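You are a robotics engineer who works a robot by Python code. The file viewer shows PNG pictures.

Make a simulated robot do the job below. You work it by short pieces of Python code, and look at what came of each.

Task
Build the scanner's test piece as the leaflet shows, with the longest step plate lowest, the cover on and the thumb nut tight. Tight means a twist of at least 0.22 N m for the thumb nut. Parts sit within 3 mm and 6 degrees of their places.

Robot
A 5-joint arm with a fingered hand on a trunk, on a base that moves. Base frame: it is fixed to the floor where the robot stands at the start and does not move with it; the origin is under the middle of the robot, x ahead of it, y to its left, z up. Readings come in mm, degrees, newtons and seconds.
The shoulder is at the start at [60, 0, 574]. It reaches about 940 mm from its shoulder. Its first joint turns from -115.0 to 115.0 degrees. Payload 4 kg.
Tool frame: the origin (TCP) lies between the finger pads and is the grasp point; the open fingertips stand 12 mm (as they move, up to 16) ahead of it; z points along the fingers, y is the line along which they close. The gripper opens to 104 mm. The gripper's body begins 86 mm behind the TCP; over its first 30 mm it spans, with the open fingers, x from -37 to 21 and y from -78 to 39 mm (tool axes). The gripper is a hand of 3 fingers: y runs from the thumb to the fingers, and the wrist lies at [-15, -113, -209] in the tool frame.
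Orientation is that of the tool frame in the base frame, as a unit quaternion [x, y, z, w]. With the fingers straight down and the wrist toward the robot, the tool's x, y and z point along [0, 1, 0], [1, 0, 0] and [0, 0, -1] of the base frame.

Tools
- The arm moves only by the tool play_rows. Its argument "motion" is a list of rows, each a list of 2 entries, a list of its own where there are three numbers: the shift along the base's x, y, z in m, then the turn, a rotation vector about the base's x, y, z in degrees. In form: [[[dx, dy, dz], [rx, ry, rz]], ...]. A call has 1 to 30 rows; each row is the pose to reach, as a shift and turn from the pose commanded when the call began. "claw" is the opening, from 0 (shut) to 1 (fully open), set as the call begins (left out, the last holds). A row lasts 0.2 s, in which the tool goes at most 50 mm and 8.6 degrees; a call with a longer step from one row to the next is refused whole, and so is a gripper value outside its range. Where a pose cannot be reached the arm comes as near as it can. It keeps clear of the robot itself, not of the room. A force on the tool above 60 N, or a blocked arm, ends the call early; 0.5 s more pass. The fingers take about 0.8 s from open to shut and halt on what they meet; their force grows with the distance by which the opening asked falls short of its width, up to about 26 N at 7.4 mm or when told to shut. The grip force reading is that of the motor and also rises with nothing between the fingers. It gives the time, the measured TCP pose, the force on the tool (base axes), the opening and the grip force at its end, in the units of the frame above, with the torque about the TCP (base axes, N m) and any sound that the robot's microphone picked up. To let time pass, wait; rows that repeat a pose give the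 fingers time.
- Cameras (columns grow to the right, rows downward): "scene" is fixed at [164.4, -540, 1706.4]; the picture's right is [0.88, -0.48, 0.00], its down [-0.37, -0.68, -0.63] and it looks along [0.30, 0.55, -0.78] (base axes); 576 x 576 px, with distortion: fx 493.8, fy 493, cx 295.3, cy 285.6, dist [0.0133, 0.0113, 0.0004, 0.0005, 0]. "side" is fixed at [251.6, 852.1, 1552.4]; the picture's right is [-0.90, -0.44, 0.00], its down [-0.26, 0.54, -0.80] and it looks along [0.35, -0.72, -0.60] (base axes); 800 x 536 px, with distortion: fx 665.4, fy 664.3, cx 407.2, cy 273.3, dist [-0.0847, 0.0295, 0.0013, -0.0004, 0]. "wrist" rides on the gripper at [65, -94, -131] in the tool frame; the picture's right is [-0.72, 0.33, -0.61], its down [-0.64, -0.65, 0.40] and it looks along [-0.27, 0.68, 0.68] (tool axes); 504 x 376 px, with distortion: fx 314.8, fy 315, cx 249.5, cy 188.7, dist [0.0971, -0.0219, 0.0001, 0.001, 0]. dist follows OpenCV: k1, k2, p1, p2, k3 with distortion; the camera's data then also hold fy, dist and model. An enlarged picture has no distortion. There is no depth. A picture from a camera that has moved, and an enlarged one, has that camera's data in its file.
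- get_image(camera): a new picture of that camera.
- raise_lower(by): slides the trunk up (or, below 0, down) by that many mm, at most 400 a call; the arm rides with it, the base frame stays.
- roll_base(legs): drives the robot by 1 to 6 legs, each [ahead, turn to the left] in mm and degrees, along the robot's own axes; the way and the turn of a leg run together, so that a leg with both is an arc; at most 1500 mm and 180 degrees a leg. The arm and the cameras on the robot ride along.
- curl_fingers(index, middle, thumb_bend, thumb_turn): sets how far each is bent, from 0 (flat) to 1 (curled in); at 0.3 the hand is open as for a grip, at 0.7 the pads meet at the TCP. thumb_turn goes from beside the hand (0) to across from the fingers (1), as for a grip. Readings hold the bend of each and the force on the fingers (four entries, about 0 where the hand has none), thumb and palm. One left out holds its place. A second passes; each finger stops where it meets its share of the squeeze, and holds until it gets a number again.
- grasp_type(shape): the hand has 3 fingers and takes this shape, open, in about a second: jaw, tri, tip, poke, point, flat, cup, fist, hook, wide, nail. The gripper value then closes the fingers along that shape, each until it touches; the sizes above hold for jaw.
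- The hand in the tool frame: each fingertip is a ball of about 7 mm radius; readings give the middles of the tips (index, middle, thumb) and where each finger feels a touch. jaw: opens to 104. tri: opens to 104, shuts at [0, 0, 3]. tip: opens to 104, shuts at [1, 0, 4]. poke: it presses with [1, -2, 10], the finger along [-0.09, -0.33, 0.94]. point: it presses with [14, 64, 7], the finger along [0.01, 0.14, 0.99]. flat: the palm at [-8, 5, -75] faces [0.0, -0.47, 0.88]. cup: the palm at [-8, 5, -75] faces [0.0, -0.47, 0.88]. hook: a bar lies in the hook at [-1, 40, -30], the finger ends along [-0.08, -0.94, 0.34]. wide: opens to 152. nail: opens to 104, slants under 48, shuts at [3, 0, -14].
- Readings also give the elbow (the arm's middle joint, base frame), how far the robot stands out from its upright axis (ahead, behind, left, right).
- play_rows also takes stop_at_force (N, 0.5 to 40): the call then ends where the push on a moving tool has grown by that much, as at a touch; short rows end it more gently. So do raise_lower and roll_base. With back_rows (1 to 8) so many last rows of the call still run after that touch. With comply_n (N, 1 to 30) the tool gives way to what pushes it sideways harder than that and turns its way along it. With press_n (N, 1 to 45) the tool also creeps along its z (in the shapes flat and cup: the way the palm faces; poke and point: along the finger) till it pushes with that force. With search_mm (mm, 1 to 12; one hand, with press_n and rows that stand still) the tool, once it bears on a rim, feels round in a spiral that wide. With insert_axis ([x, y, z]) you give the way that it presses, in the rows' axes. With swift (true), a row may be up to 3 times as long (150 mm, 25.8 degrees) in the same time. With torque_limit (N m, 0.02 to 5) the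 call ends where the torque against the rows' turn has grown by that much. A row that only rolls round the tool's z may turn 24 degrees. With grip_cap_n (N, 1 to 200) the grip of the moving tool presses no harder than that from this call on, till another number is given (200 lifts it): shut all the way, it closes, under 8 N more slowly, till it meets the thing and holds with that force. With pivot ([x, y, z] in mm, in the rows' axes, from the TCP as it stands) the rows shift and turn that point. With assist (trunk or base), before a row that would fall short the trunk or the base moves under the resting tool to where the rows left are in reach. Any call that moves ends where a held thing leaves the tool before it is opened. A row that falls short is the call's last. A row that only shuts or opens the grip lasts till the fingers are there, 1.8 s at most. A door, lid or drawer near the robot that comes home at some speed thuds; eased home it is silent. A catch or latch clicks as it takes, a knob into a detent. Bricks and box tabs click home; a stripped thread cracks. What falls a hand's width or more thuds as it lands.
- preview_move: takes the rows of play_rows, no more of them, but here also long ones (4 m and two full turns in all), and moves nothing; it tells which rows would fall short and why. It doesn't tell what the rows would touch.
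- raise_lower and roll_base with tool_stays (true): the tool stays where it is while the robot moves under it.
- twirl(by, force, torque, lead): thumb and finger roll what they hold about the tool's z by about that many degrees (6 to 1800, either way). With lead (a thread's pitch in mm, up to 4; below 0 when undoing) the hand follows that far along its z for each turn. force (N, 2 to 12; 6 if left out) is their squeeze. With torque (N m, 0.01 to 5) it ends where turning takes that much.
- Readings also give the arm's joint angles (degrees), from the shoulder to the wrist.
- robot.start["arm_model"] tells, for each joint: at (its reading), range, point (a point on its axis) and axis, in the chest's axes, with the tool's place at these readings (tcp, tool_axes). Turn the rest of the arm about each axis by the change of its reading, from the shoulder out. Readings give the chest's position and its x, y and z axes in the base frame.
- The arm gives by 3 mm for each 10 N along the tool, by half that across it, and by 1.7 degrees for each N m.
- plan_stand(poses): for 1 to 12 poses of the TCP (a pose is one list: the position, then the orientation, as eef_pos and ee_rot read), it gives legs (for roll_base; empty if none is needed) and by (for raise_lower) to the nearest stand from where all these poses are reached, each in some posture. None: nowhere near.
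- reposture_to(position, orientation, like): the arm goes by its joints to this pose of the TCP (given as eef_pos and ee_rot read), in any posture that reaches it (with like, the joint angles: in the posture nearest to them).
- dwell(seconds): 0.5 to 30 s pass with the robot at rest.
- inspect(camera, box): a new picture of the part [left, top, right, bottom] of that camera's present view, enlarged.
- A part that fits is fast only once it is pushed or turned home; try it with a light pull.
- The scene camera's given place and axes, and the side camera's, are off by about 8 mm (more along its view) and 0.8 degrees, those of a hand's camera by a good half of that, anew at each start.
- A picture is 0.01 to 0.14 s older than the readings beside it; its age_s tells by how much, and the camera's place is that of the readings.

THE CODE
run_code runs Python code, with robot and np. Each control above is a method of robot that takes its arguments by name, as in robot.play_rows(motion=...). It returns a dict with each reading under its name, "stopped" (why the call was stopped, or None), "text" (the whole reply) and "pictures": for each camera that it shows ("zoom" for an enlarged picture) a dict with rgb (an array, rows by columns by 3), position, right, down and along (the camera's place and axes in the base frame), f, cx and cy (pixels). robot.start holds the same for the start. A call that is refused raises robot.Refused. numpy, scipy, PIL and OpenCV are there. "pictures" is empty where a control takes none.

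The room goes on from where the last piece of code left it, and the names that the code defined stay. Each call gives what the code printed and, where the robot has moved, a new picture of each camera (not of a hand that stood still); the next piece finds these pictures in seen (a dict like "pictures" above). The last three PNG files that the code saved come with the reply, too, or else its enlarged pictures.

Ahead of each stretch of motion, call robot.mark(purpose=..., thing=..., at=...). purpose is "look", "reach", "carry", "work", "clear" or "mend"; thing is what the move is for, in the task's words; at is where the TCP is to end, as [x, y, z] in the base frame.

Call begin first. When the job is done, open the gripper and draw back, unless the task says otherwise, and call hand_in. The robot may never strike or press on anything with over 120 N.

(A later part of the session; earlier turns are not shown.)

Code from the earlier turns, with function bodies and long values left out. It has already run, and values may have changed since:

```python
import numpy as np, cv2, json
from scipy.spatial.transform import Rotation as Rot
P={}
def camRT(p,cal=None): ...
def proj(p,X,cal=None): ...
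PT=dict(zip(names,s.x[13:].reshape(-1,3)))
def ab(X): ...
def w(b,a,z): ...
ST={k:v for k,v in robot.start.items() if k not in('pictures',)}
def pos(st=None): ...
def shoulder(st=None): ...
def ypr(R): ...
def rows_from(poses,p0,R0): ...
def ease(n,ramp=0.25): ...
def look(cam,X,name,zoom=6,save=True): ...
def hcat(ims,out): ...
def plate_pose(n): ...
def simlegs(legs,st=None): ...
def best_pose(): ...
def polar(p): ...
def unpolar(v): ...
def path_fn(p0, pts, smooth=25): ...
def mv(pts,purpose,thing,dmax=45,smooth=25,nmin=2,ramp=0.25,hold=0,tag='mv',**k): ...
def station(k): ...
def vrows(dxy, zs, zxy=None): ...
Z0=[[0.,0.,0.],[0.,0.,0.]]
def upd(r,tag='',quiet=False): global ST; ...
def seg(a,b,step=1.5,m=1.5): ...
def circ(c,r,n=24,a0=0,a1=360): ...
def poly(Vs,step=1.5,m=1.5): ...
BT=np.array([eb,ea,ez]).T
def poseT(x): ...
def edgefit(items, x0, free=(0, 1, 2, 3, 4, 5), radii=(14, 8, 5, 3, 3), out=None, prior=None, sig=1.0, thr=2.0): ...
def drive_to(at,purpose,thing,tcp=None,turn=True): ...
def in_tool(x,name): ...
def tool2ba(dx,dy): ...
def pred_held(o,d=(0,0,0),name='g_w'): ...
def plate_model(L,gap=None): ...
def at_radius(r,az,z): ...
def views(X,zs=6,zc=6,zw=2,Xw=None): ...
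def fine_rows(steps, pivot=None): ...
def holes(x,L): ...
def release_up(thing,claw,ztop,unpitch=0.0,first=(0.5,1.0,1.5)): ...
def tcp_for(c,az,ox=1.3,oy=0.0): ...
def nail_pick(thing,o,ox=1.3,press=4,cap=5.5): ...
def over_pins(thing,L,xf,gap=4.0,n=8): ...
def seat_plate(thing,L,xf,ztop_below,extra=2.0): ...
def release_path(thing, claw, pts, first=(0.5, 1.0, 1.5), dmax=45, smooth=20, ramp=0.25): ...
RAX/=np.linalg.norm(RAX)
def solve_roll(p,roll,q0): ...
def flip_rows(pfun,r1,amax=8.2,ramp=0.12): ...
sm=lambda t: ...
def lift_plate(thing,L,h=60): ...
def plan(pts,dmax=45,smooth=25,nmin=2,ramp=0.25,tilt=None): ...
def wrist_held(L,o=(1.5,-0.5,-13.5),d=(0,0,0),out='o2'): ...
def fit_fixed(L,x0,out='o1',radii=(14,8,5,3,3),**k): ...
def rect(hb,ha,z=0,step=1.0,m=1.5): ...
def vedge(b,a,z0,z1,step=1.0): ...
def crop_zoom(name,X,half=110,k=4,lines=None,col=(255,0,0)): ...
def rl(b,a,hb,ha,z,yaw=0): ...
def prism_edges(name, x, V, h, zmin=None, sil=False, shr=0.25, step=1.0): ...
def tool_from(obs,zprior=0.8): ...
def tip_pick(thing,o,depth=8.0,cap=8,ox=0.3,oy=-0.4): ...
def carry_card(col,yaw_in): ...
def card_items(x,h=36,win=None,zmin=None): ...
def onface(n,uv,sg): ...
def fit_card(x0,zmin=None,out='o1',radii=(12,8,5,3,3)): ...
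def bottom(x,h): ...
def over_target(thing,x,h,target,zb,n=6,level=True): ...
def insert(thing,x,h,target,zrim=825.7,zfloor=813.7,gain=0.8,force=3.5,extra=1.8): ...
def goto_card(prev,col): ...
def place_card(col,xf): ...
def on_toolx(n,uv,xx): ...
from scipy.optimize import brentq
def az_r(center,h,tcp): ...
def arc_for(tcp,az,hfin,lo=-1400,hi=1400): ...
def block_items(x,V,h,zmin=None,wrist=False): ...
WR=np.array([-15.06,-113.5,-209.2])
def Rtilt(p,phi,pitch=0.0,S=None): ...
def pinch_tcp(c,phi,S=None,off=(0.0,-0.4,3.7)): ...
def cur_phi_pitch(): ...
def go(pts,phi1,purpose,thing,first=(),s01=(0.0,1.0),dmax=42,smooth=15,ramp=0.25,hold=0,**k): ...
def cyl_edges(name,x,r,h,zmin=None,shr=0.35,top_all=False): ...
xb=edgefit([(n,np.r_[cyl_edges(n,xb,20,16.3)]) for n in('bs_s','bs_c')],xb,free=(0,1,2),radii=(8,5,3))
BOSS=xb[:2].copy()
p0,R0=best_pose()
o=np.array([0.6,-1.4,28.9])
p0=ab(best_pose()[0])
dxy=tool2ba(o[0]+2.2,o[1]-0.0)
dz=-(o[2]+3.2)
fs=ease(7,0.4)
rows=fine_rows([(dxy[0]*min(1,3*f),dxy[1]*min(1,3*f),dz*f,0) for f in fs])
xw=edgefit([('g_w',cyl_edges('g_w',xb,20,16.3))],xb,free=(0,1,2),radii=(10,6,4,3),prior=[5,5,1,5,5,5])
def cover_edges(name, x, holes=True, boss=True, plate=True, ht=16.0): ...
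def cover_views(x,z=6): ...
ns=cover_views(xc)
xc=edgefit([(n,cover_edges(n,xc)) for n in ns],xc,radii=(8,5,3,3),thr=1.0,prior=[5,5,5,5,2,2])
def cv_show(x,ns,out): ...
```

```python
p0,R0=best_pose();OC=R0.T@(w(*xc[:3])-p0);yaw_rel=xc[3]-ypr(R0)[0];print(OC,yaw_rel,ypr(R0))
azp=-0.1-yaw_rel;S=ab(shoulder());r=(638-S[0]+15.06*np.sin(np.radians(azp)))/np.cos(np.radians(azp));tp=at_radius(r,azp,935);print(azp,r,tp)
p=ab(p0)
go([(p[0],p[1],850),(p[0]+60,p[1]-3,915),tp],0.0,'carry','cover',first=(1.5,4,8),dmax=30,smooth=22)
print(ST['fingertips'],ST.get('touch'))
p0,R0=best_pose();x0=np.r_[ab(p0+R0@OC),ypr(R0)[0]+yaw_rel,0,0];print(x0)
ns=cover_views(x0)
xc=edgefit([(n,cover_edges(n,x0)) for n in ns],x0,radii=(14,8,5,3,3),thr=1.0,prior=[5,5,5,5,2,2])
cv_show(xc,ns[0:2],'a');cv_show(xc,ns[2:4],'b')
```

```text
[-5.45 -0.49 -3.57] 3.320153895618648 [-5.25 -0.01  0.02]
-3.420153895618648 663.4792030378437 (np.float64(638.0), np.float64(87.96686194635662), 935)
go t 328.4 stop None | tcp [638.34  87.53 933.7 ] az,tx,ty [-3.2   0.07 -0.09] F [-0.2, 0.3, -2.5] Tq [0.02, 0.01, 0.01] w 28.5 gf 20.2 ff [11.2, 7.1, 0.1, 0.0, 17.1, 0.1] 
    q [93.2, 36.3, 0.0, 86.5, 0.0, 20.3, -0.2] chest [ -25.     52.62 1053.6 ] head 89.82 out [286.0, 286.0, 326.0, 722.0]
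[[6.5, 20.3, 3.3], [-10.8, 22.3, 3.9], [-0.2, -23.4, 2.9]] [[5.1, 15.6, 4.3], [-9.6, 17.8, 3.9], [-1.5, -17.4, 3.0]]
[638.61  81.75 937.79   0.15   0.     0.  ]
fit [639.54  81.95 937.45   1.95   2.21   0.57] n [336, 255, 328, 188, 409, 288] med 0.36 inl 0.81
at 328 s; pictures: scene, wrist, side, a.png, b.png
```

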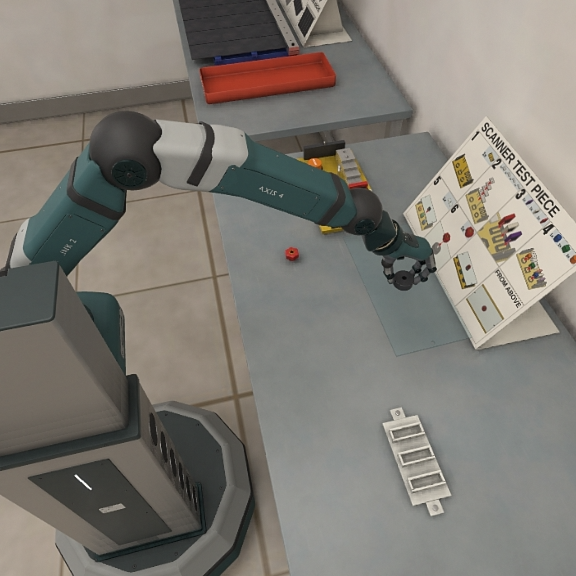

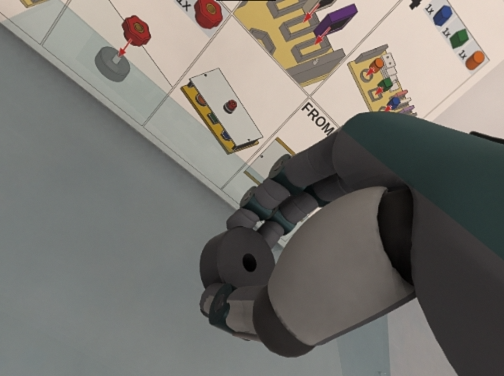

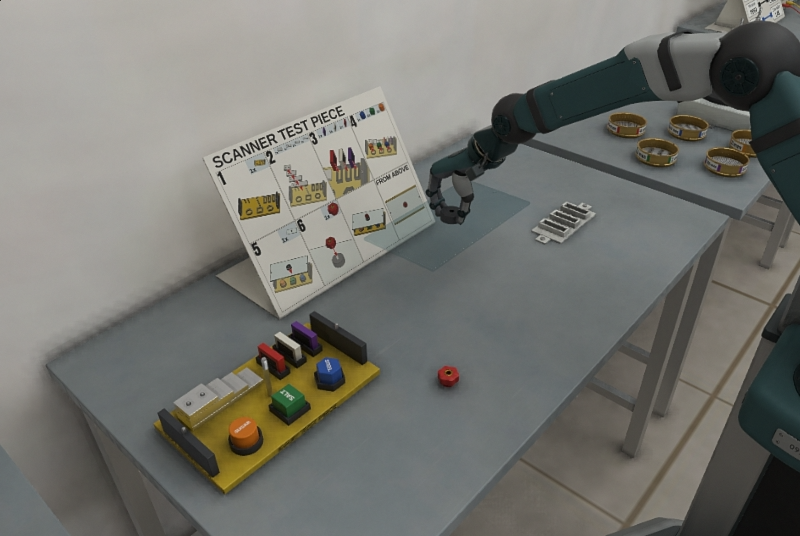

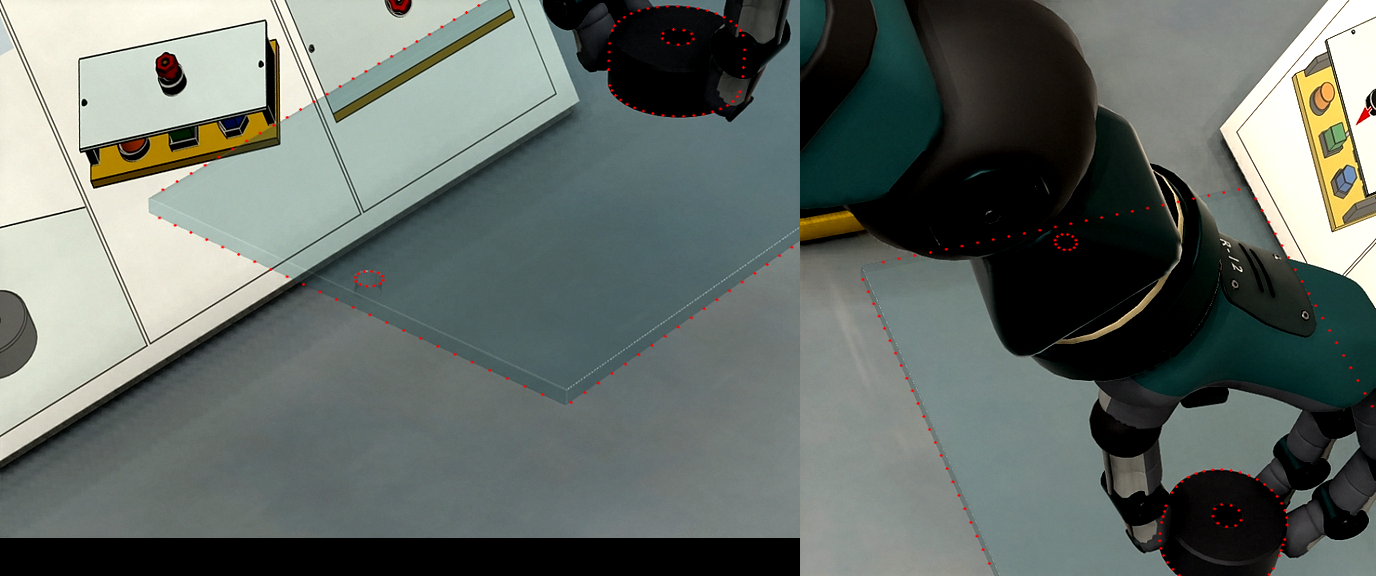

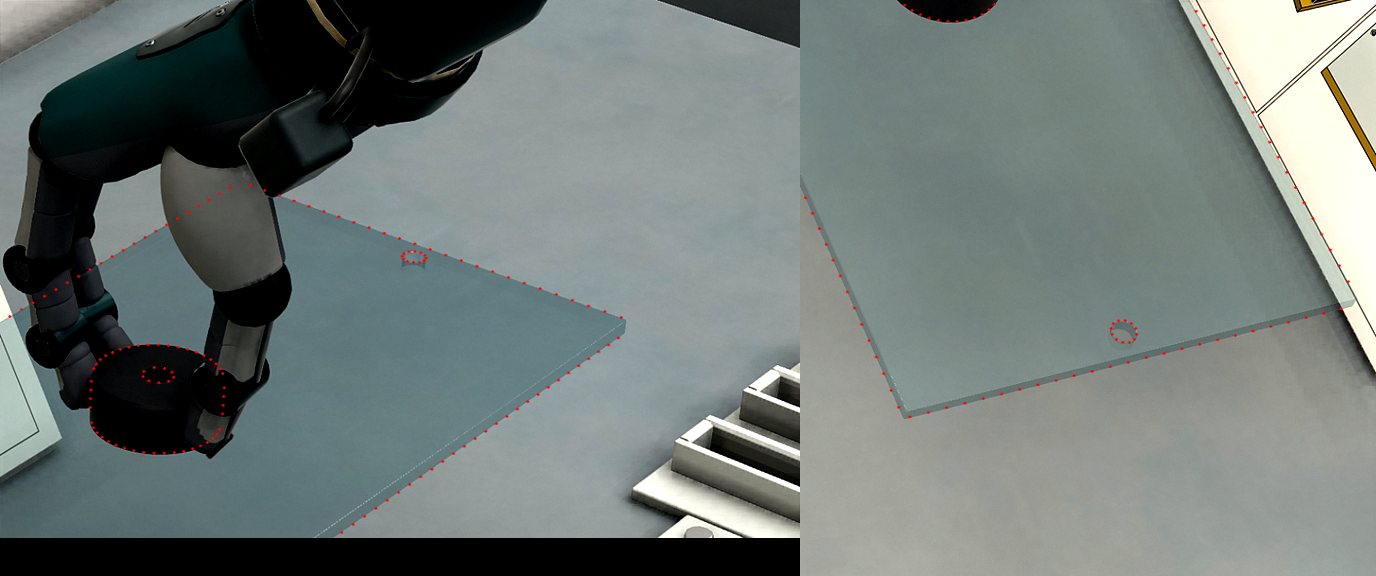

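```python
x1=xc.copy()
ns=cover_views(xc)
xc=edgefit([(n,cover_edges(n,x1)) for n in ns],x1,radii=(8,5,3,3),thr=1.0,prior=[5,5,5,5,5,5])
r=robot.get_image(camera='wrist');print(r['text'][:900])
```

```text
fit [639.49  81.95 937.52   1.95   2.23   0.57] n [339, 251, 330, 182, 415, 288] med 0.37 inl 0.8
taken
at 328 s; pictures: 710_zoom.png, 711_zoom.png, 712_zoom.png
```

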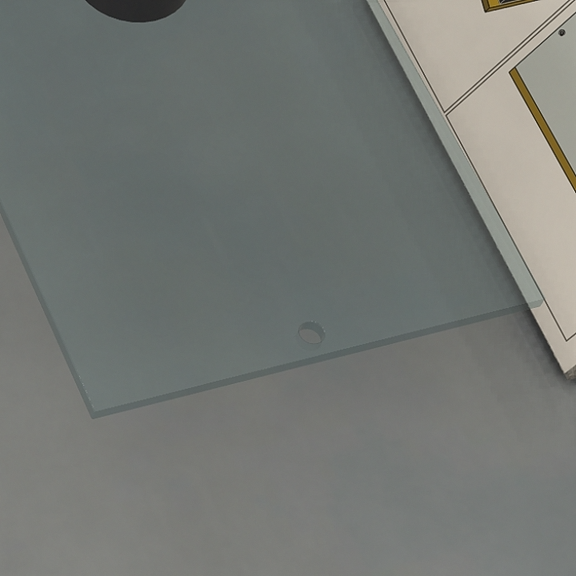

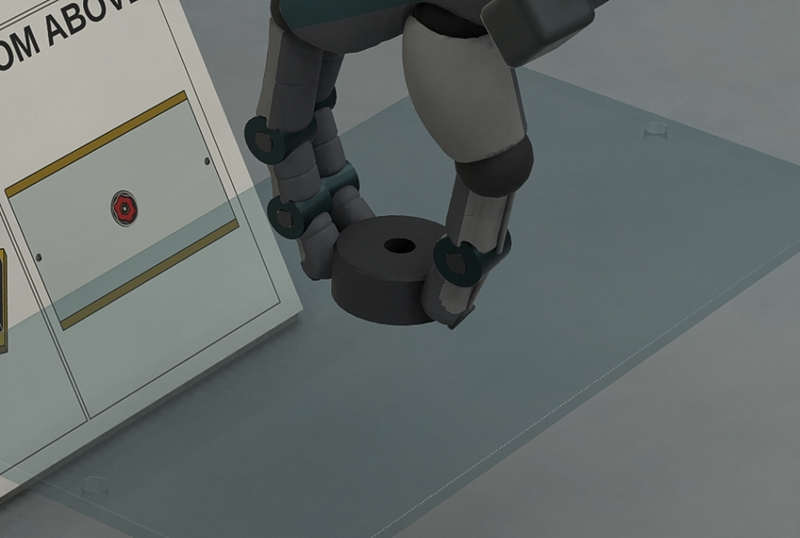

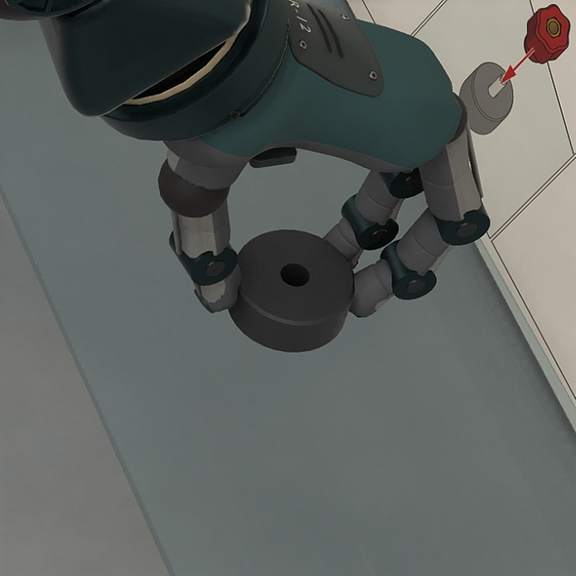

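```python
def held_T(x):
    p0,R0=best_pose();t,R=poseT(x);return R0.T@(t-p0),R0.T@R
def tool_for(xt,H):
    t,R=poseT(xt);Rtool=R@H[1].T;return t-Rtool@H[0],Rtool
def plane_err(p,R,S):
    ax=ab(R@RAX);wr=ab(p+R@WR-S);return np.degrees((np.arctan2(ax[1],ax[0])-np.arctan2(wr[1],wr[0])+np.pi)%(2*np.pi)-np.pi)
STUD=np.array(ab(PT['stud'])[:2]) if abs(PT['stud'][0]-638)>3 else np.array(PT['stud'][:2]);print(STUD,PT['stud'])
H=held_T(xc);p0,R0=best_pose();print('now',plane_err(p0,R0,shoulder()))
pt,Rt_=tool_for(np.r_[STUD,900,-0.1,0,0],H);hd=np.array(ST['chest axes'][0])
L=brentq(lambda L:plane_err(pt,Rt_,shoulder()+L*hd),200,700);print(L,ab(pt),ypr(Rt_),ab(np.array(ST['chest position'])+L*hd))
```

```text
[638.   515.04] [749.74 331.97 888.88]
now 0.26820710018036614
489.069713615239 [638.13 520.12 896.49] [-5.21 -0.71 -2.24] [ -23.43  541.66 1053.6 ]
at 328 s; pictures: none, as the robot has not moved
```

```python
def cons_pose():
    p0,R0=best_pose();ph,pt=cur_phi_pitch();return p0,Rtilt(p0,ph,pt)[0]
def held_T(x):
    p0,R0=cons_pose();t,R=poseT(x);return R0.T@(t-p0),R0.T@R
H=held_T(xc);pt,Rt_=tool_for(np.r_[STUD,900,-0.1,0,0],H)
L=brentq(lambda L:plane_err(pt,Rt_,shoulder()+L*hd),200,700);print(L,ab(pt),ypr(Rt_))
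robot.mark(purpose='carry',thing='cover',at=[float(v) for v in pos()+L*hd])
upd(robot.roll_base(legs=[[float(L-2),0.0]]),'drive');print(ST['fingertips'],ST.get('touch'))
p0,R0=cons_pose();t=p0+R0@H[0];Q=BT.T@R0@H[1];yw=np.degrees(np.arctan2(Q[1,0],Q[0,0]));x0=np.r_[ab(t),yw,xc[4],xc[5]];print(x0)
ns=cover_views(x0)
xc=edgefit([(n,cover_edges(n,x0)) for n in ns],x0,radii=(14,8,5,3,3),thr=1.0,prior=[5,5,5,5,5,5])
cv_show(xc,ns[0:2],'a');cv_show(xc,ns[2:4],'b')
```

```text
491.62598247026017 [638.13 520.12 896.49] [-5.43 -0.72 -2.23]
drive t 331.4 stop None | tcp [636.04 583.5  934.7 ] az,tx,ty [-2.54 -0.09 -0.07] F [0.1, -0.9, -2.9] Tq [0.03, 0.03, 0.02] w 28.6 gf 20.0 ff [11.2, 8.0, 0.1, 0.0, 16.7, 0.0] 
    q [93.2, 36.2, 0.0, 86.6, 0.0, 20.1, -0.2] chest [ -25.67  540.22 1053.  ] head 90.44 out [286.0, 286.0, 326.0, 722.0]
[[5.4, 20.2, 3.3], [-10.8, 22.3, 3.9], [-0.2, -23.4, 2.9]] [[4.4, 16.1, 4.5], [-10.5, 17.6, 4.9], [-0.7, -18.6, 2.9]]
[636.82 577.55 938.1    2.58   2.23   0.57]
fit [636.85 579.02 938.02   1.21   1.68   0.15] n [214, 382, 124, 405, 203, 531] med 0.39 inl 0.82
at 331 s; pictures: scene, wrist, side, a.png, b.png
```

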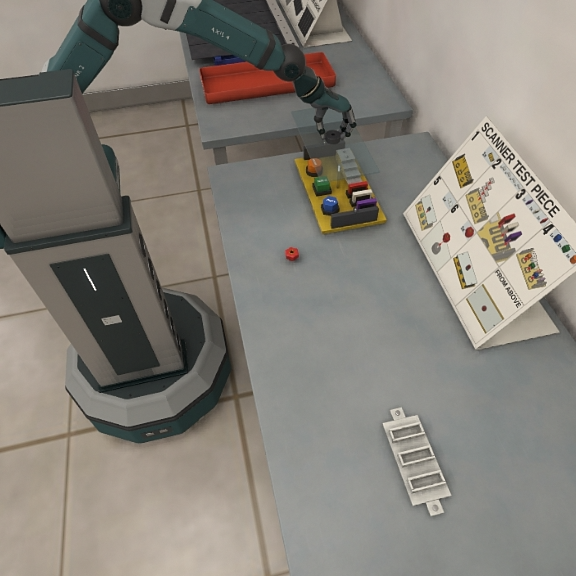

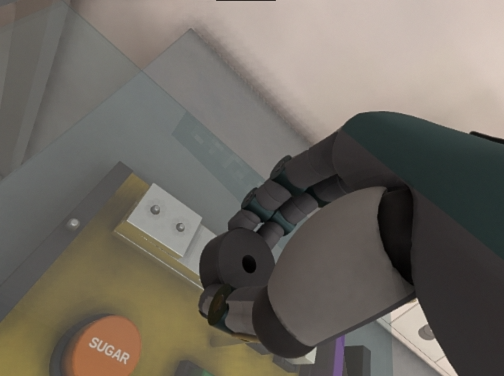

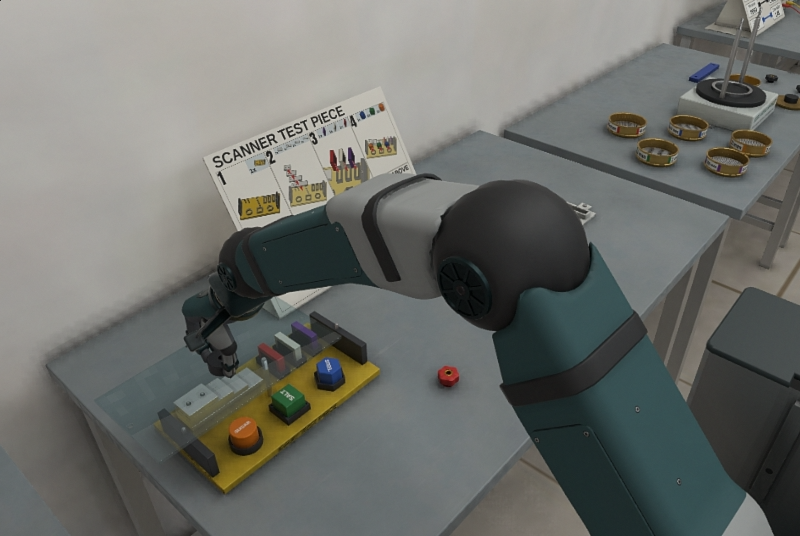

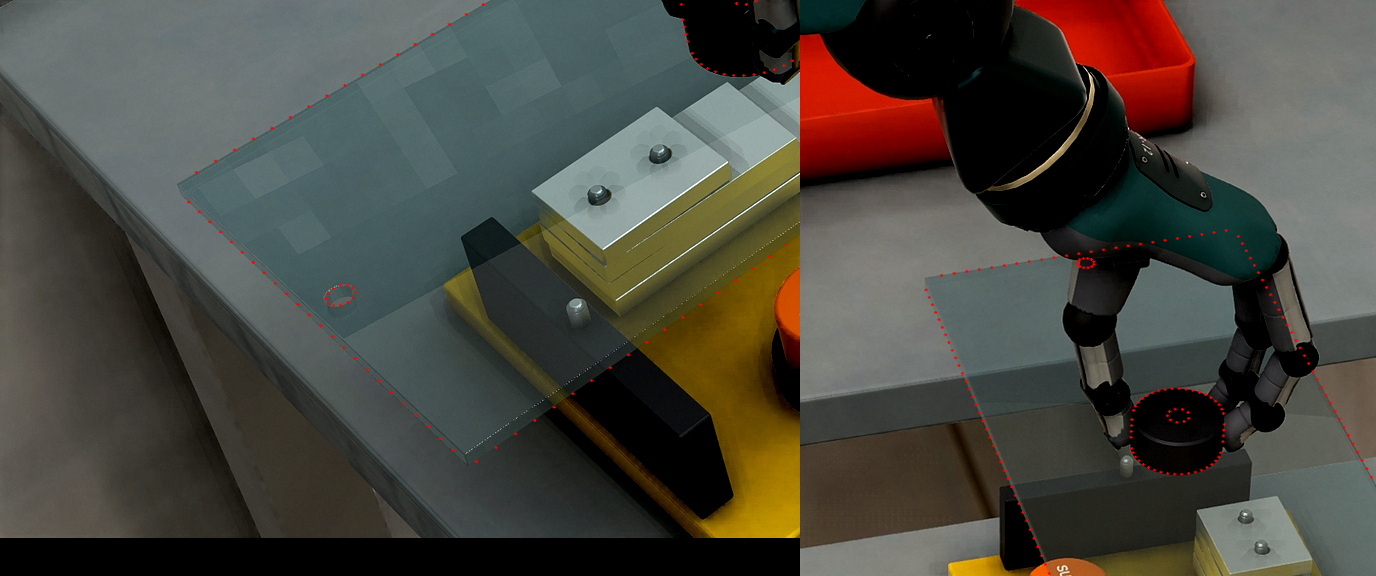

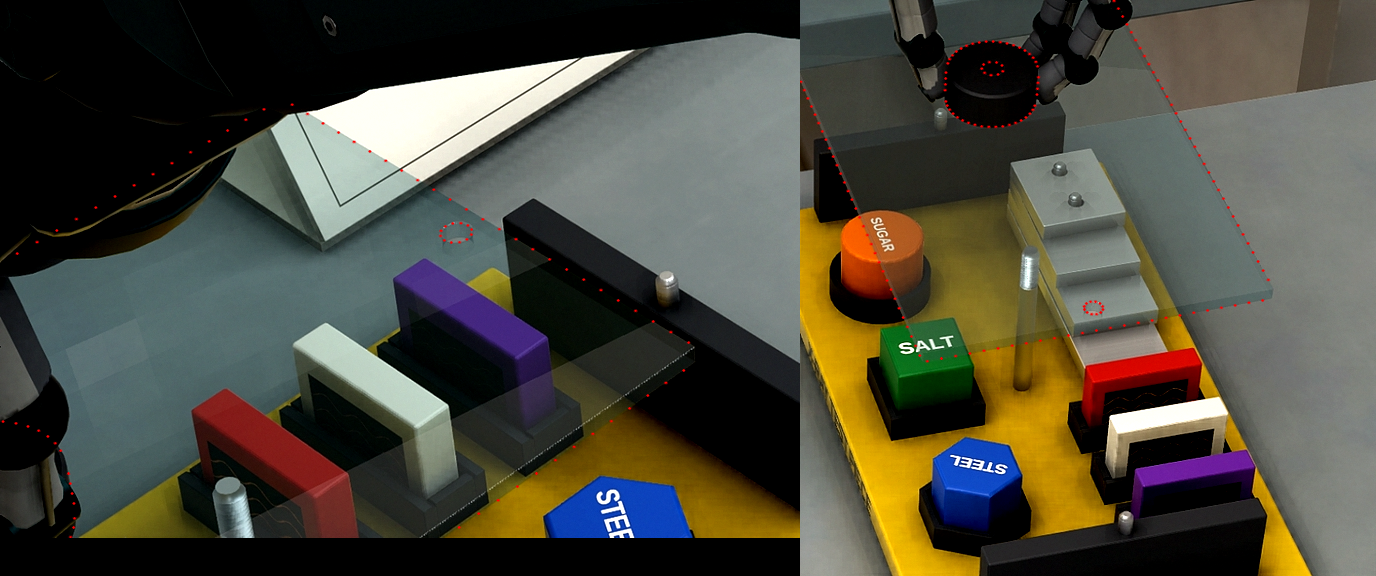

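```python
H=held_T(xc);S=shoulder()
f=lambda a:plane_err(*tool_for(np.r_[638,a,925,-0.1,0,0],H),S)
a1=brentq(f,450,600);pt,Rt_=tool_for(np.r_[638,a1,925,-0.1,0,0],H);print(a1,ab(pt),ypr(Rt_))
from scipy.spatial.transform import Slerp
def move_tool(pt,Rt_,n,purpose,thing,zlate=1.0,**k):
    p0,R0=cons_pose();sl=Slerp([0,1],Rot.from_matrix([R0,Rt_]));ps=[]
    for s in ease(n,0.4):
        s=min(s,1.0);u=min(1,s*zlate);p=p0+(pt-p0)*[u,u,s];ps.append((p,sl(u).as_matrix()))
    robot.mark(purpose=purpose,thing=thing,at=[float(v) for v in pt])
    return upd(robot.play_rows(motion=rows_from(ps,p0,R0),**k),'mt')
def cover_meas(H,show=True):
    global xc
    p0,R0=cons_pose();t=p0+R0@H[0];Q=BT.T@R0@H[1];yw=np.degrees(np.arctan2(Q[1,0],Q[0,0]))
    rv=np.degrees(Rot.from_matrix(Rot.from_euler('z',-yw,degrees=True).as_matrix()@Q).as_rotvec());x0=np.r_[ab(t),yw,rv[:2]];print('pred',x0)
    ns=cover_views(x0)
    xc=edgefit([(n,cover_edges(n,x0)) for n in ns],x0,radii=(12,8,5,3,3),thr=1.0,prior=[5,5,5,5,5,5])
    if show: cv_show(xc,ns[0:2],'a');cv_show(xc,ns[2:4],'b');cv_show(xc,ns[4:6],'c')
    t,R=poseT(xc);print('hole bottoms',[np.round(ab(t+R@np.array([0,q,-21.])),1) for q in(-142,0,142)])
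    return xc
move_tool(pt,Rt_,6,'carry','cover');print(ST['fingertips'],ST.get('touch'))
xc=cover_meas(H)
```

```text
536.5476634673441 [637.93 540.19 921.67] [-4.09 -0.35 -1.69]
mt t 333.6 stop None | tcp [638.74 542.6  920.3 ] az,tx,ty [-3.77 -0.54 -1.8 ] F [0.4, 1.1, -1.7] Tq [0.03, 0.0, 0.02] w 27.8 gf 19.9 ff [12.0, 7.9, 0.0, 0.0, 17.1, 0.1] 
    q [96.6, 37.7, 0.0, 86.7, 0.0, 18.2, -3.0] chest [ -25.72  540.42 1053.  ] head 90.42 out [286.0, 286.0, 326.0, 722.0]
[[5.4, 20.2, 3.3], [-10.8, 22.3, 3.9], [-0.2, -23.4, 2.9]] [[3.9, 16.8, 4.4], [-10.3, 17.2, 4.3], [-1.7, -18.9, 3.7]]
pred [638.89 537.76 924.22   0.12  -0.11  -0.15]
fit [637.9  537.34 924.6    1.09  -1.02   0.33] n [236, 401, 145, 408, 199, 539] med 0.37 inl 0.83
hole bottoms [array([640.5, 395. , 906.1]), array([637.8, 537. , 903.6]), array([635.1, 678.9, 901.1])]
at 334 s; pictures: scene, wrist, side, a.png, b.png, c.png
```

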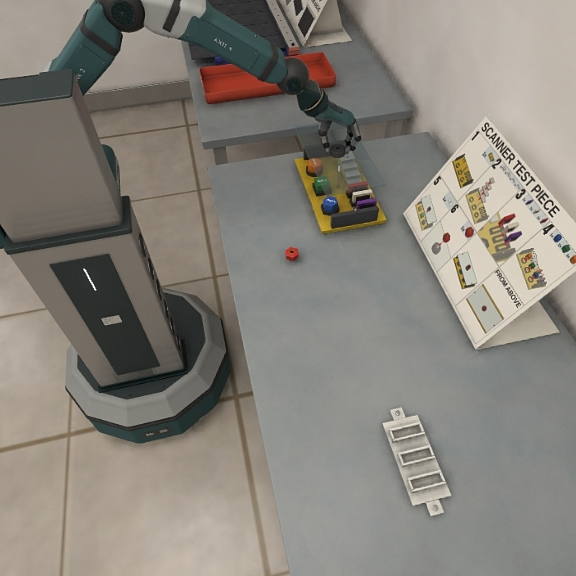

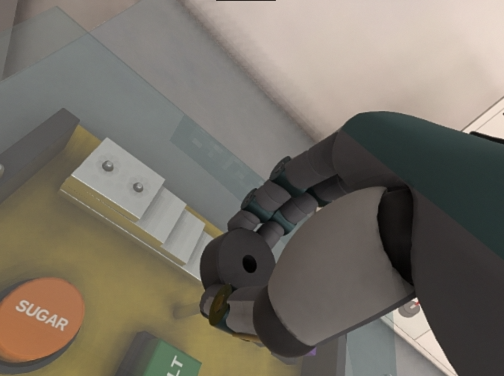

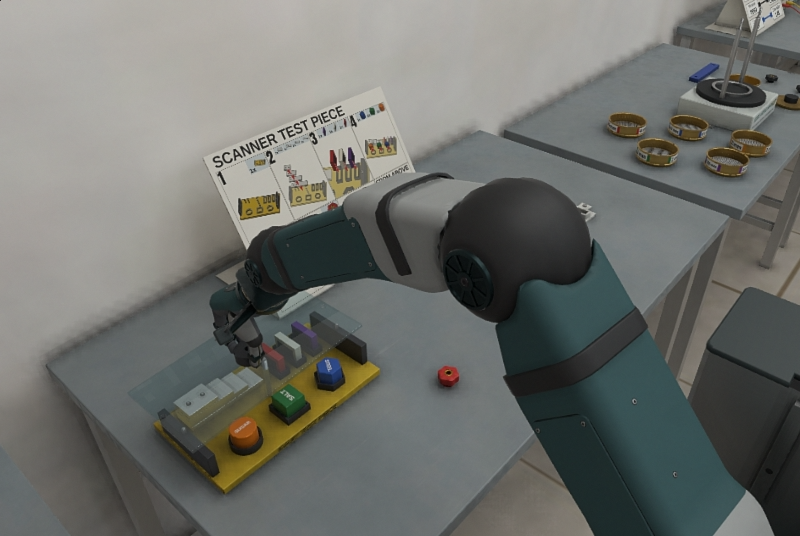

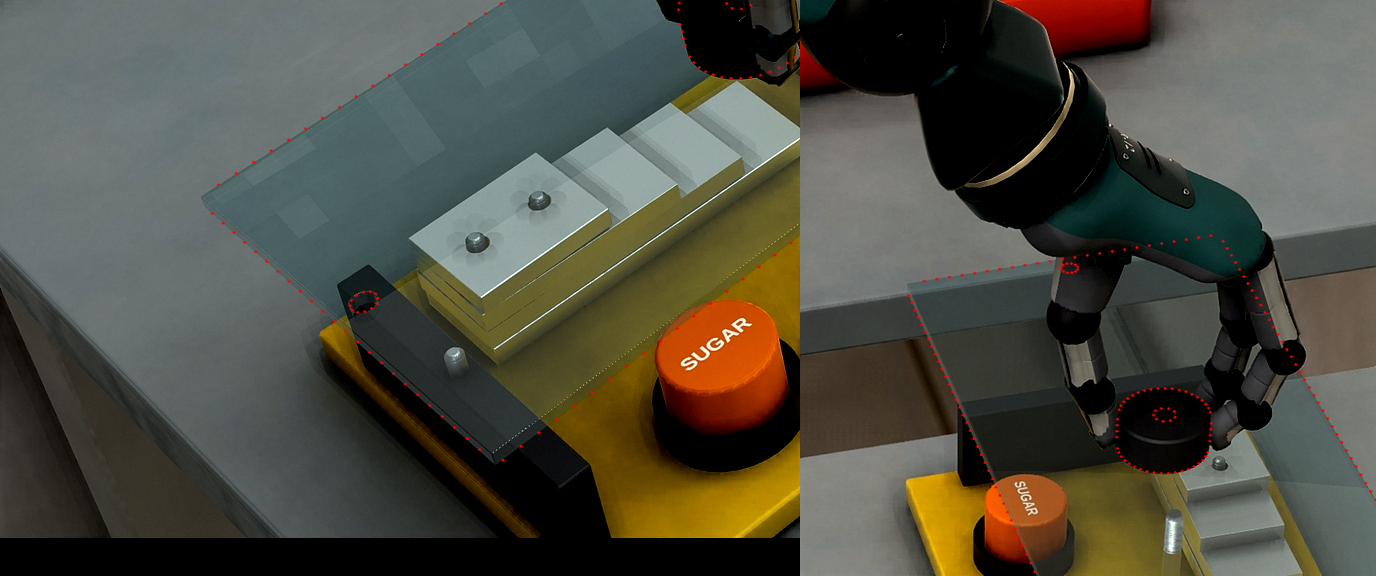

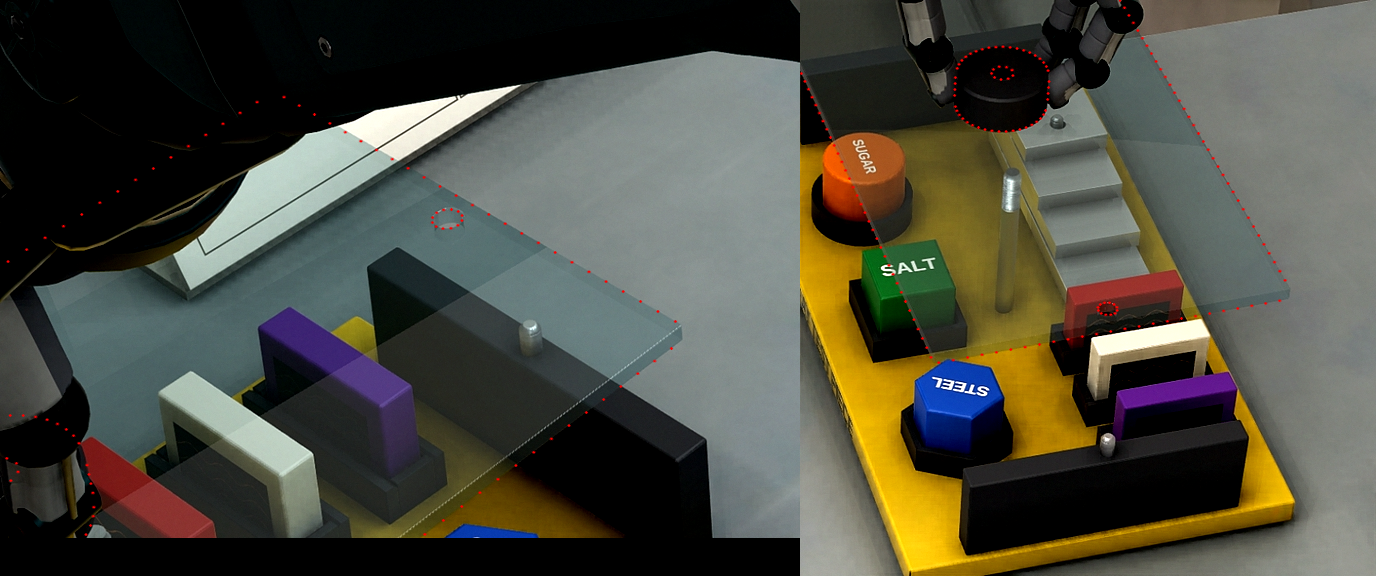

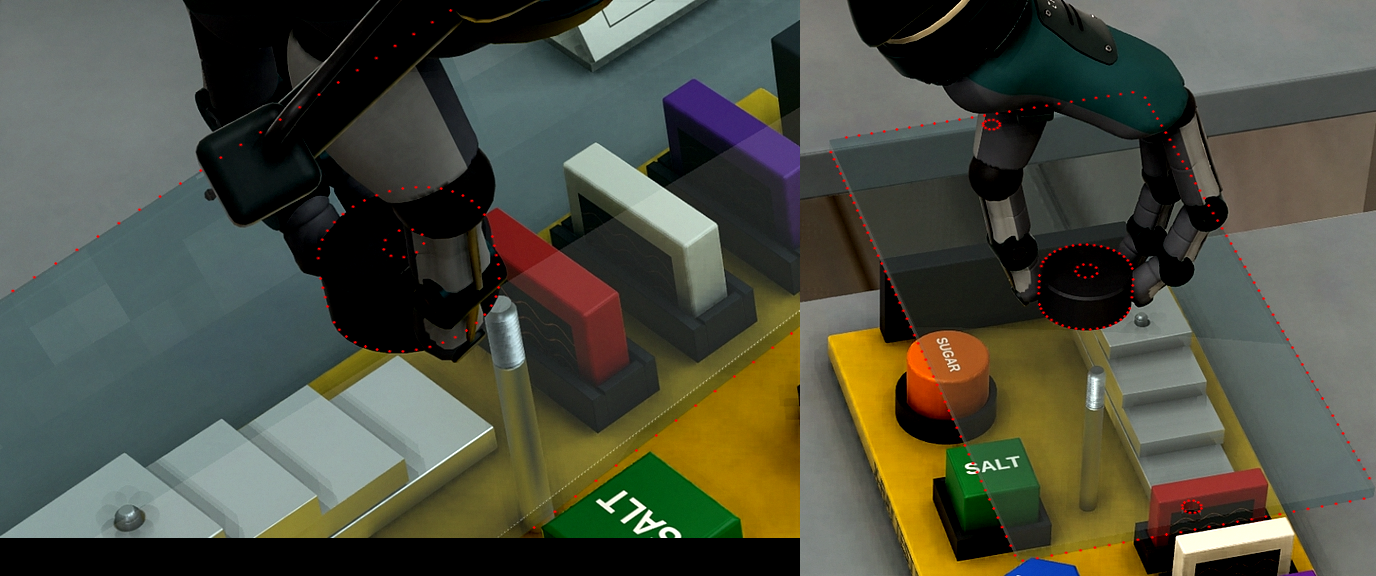

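```python
H=held_T(xc);hd=np.array(ST['chest axes'][0]);pt,Rt_=tool_for(np.r_[STUD,900,-0.1,0,0],H)
L=brentq(lambda L:plane_err(pt,Rt_,shoulder()+L*hd),-100,100);print(L,ab(pt),ypr(Rt_))
robot.mark(purpose='carry',thing='cover',at=[float(v) for v in pos()+L*hd])
upd(robot.roll_base(legs=[[float(L),0.0]]),'drive');print(ST['fingertips'],ST.get('touch'))
xc=cover_meas(H)
```

```text
-25.32728137238944 [639.02 519.14 896.35] [-5.07 -0.75 -0.74]
drive t 334.7 stop None | tcp [638.4  516.11 922.1 ] az,tx,ty [-3.77 -0.54 -1.8 ] F [-0.6, -0.8, -2.9] Tq [0.0, -0.02, -0.02] w 27.8 gf 19.8 ff [12.0, 7.8, 0.0, 0.0, 16.9, 0.0] 
    q [96.7, 37.7, 0.0, 86.7, 0.0, 18.2, -3.0] chest [ -25.26  515.17 1053.1 ] head 90.43 out [286.0, 286.0, 326.0, 722.0]
[[5.4, 20.2, 3.3], [-10.8, 22.3, 3.9], [-0.2, -23.4, 2.9]] [[4.6, 16.0, 4.2], [-10.4, 17.7, 4.1], [-1.6, -17.6, 3.4]]
pred [637.74 512.27 926.14   1.03  -0.97   0.33]
fit [638.17 511.57 924.43   0.91  -1.12   0.3 ] n [262, 367, 144, 423, 202, 523] med 0.37 inl 0.82
hole bottoms [array([640.3, 369.2, 906.2]), array([638.1, 511.2, 903.4]), array([635.8, 653.1, 900.6])]
at 335 s; pictures: scene, wrist, side, a.png, b.png, c.png
```

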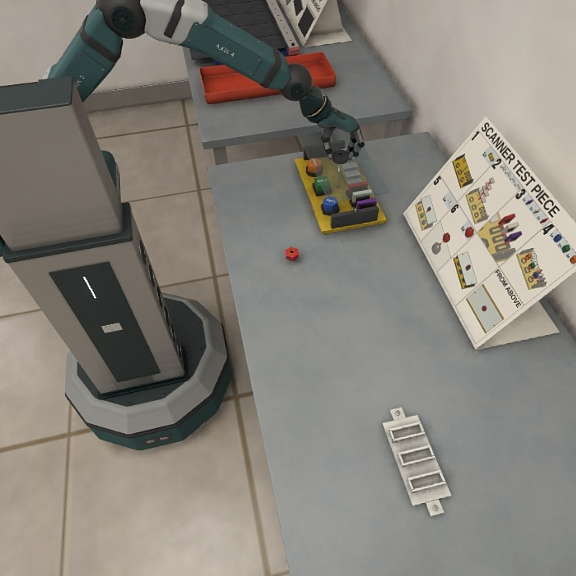

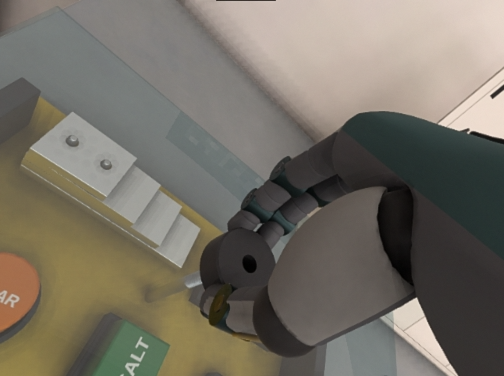

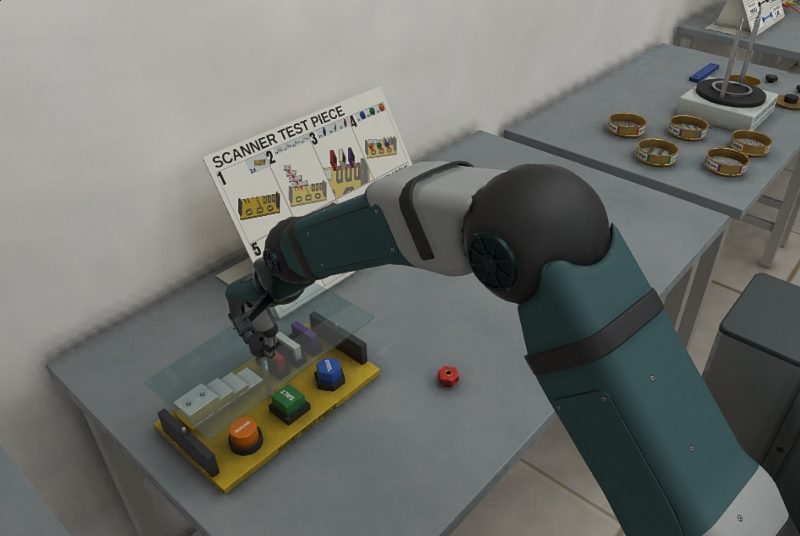

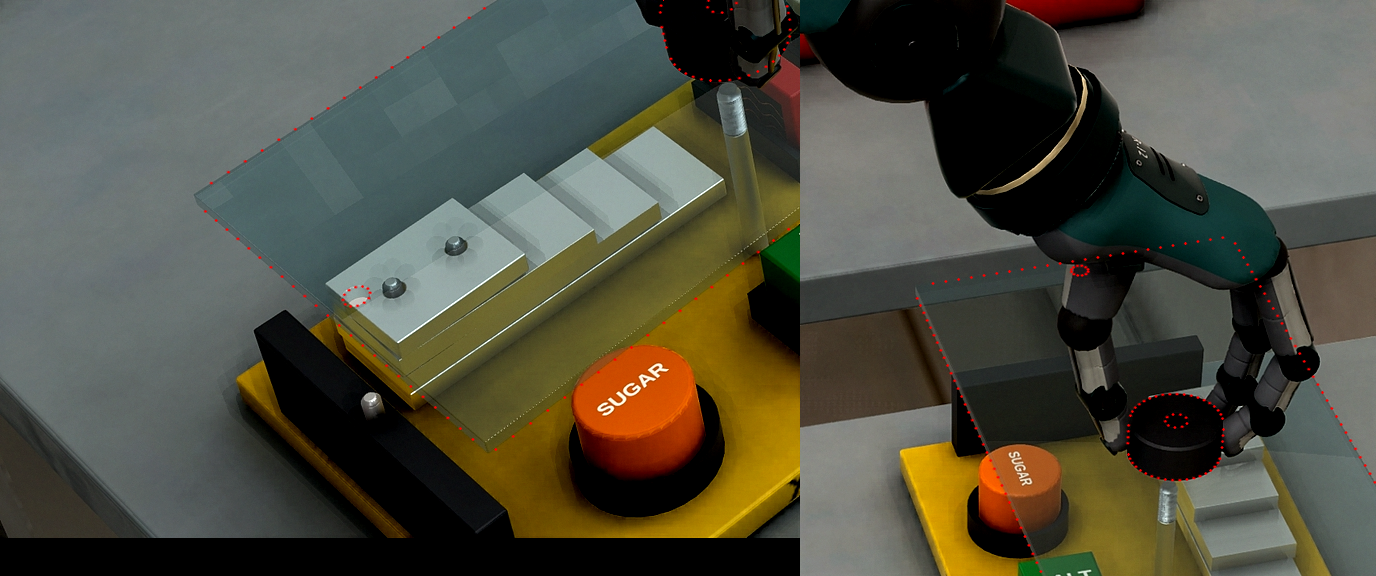

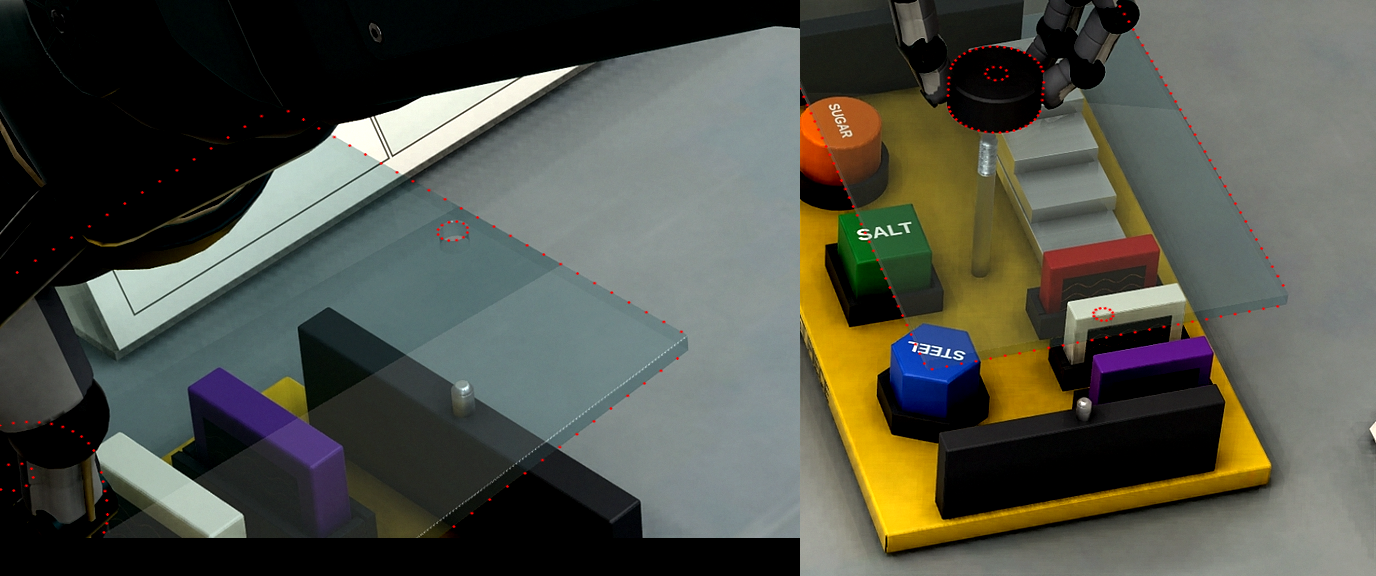

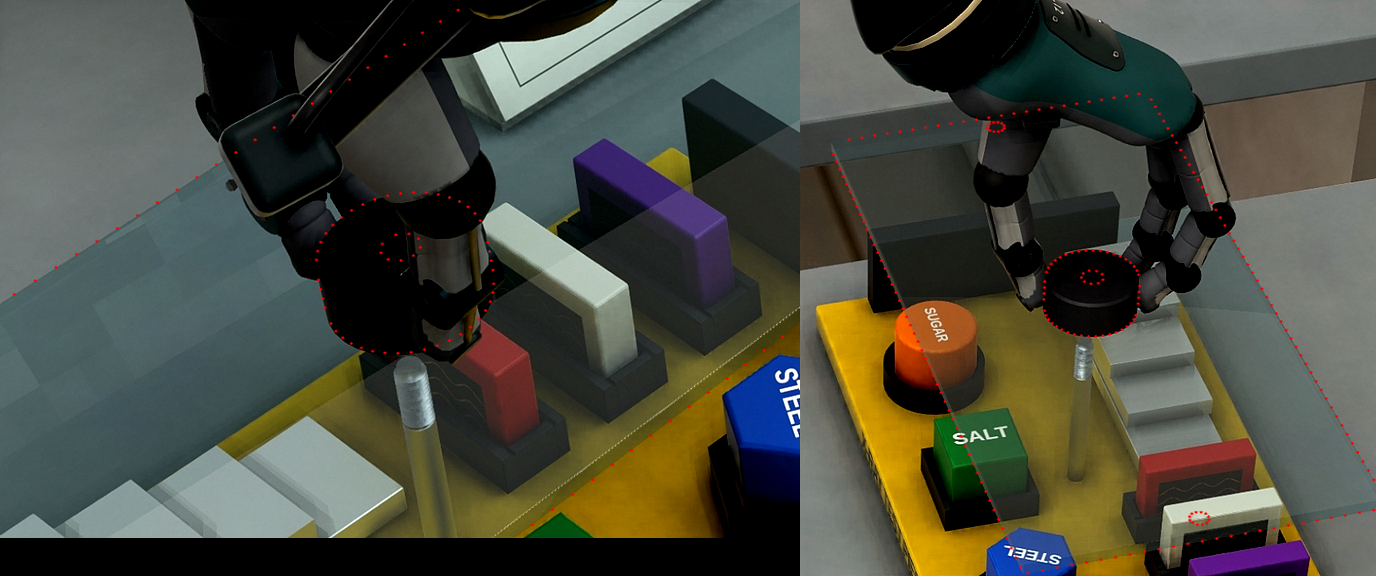

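```python
def cover_goal(z,H,yaw=-0.1,c=None):
    c=STUD if c is None else c;S=shoulder()
    tb=brentq(lambda tb:plane_err(*tool_for(np.r_[c,z,yaw,tb,0],H),S),-5,5);print('tilt needed',tb)
    return tool_for(np.r_[c,z,yaw,tb,0],H)
H=held_T(xc);pt,Rt_=cover_goal(913.8,H)
move_tool(pt,Rt_,5,'carry','cover',zlate=1.4);print(ST['fingertips'],ST.get('touch'))
xc=cover_meas(H)
```

```text
tilt needed -0.20921206226819292
mt t 335.9 stop None | tcp [638.32 520.64 910.4 ] az,tx,ty [-4.76 -0.51 -1.06] F [0.5, -0.2, -2.6] Tq [-0.03, 0.01, 0.02] w 27.8 gf 20.0 ff [11.9, 7.9, 0.0, 0.1, 17.1, 0.1] 
    q [96.4, 38.4, 0.0, 87.3, 0.0, 16.7, -1.6] chest [ -25.2   515.71 1053.1 ] head 90.43 out [286.0, 286.0, 326.0, 722.0]
[[5.4, 20.2, 3.3], [-10.8, 22.3, 3.9], [-0.2, -23.4, 2.9]] [[3.5, 16.2, 4.9], [-10.2, 18.1, 3.7], [-1.9, -18.3, 2.9]]
pred [637.65 515.52 912.93   0.13  -0.36   0.25]
fit [637.79 516.33 913.68   0.09  -0.24   0.13] n [260, 361, 145, 431, 209, 530] med 0.37 inl 0.84
hole bottoms [array([638. , 374.2, 893.3]), array([637.7, 516.2, 892.7]), array([637.5, 658.2, 892.1])]
at 336 s; pictures: scene, wrist, side, a.png, b.png, c.png
```

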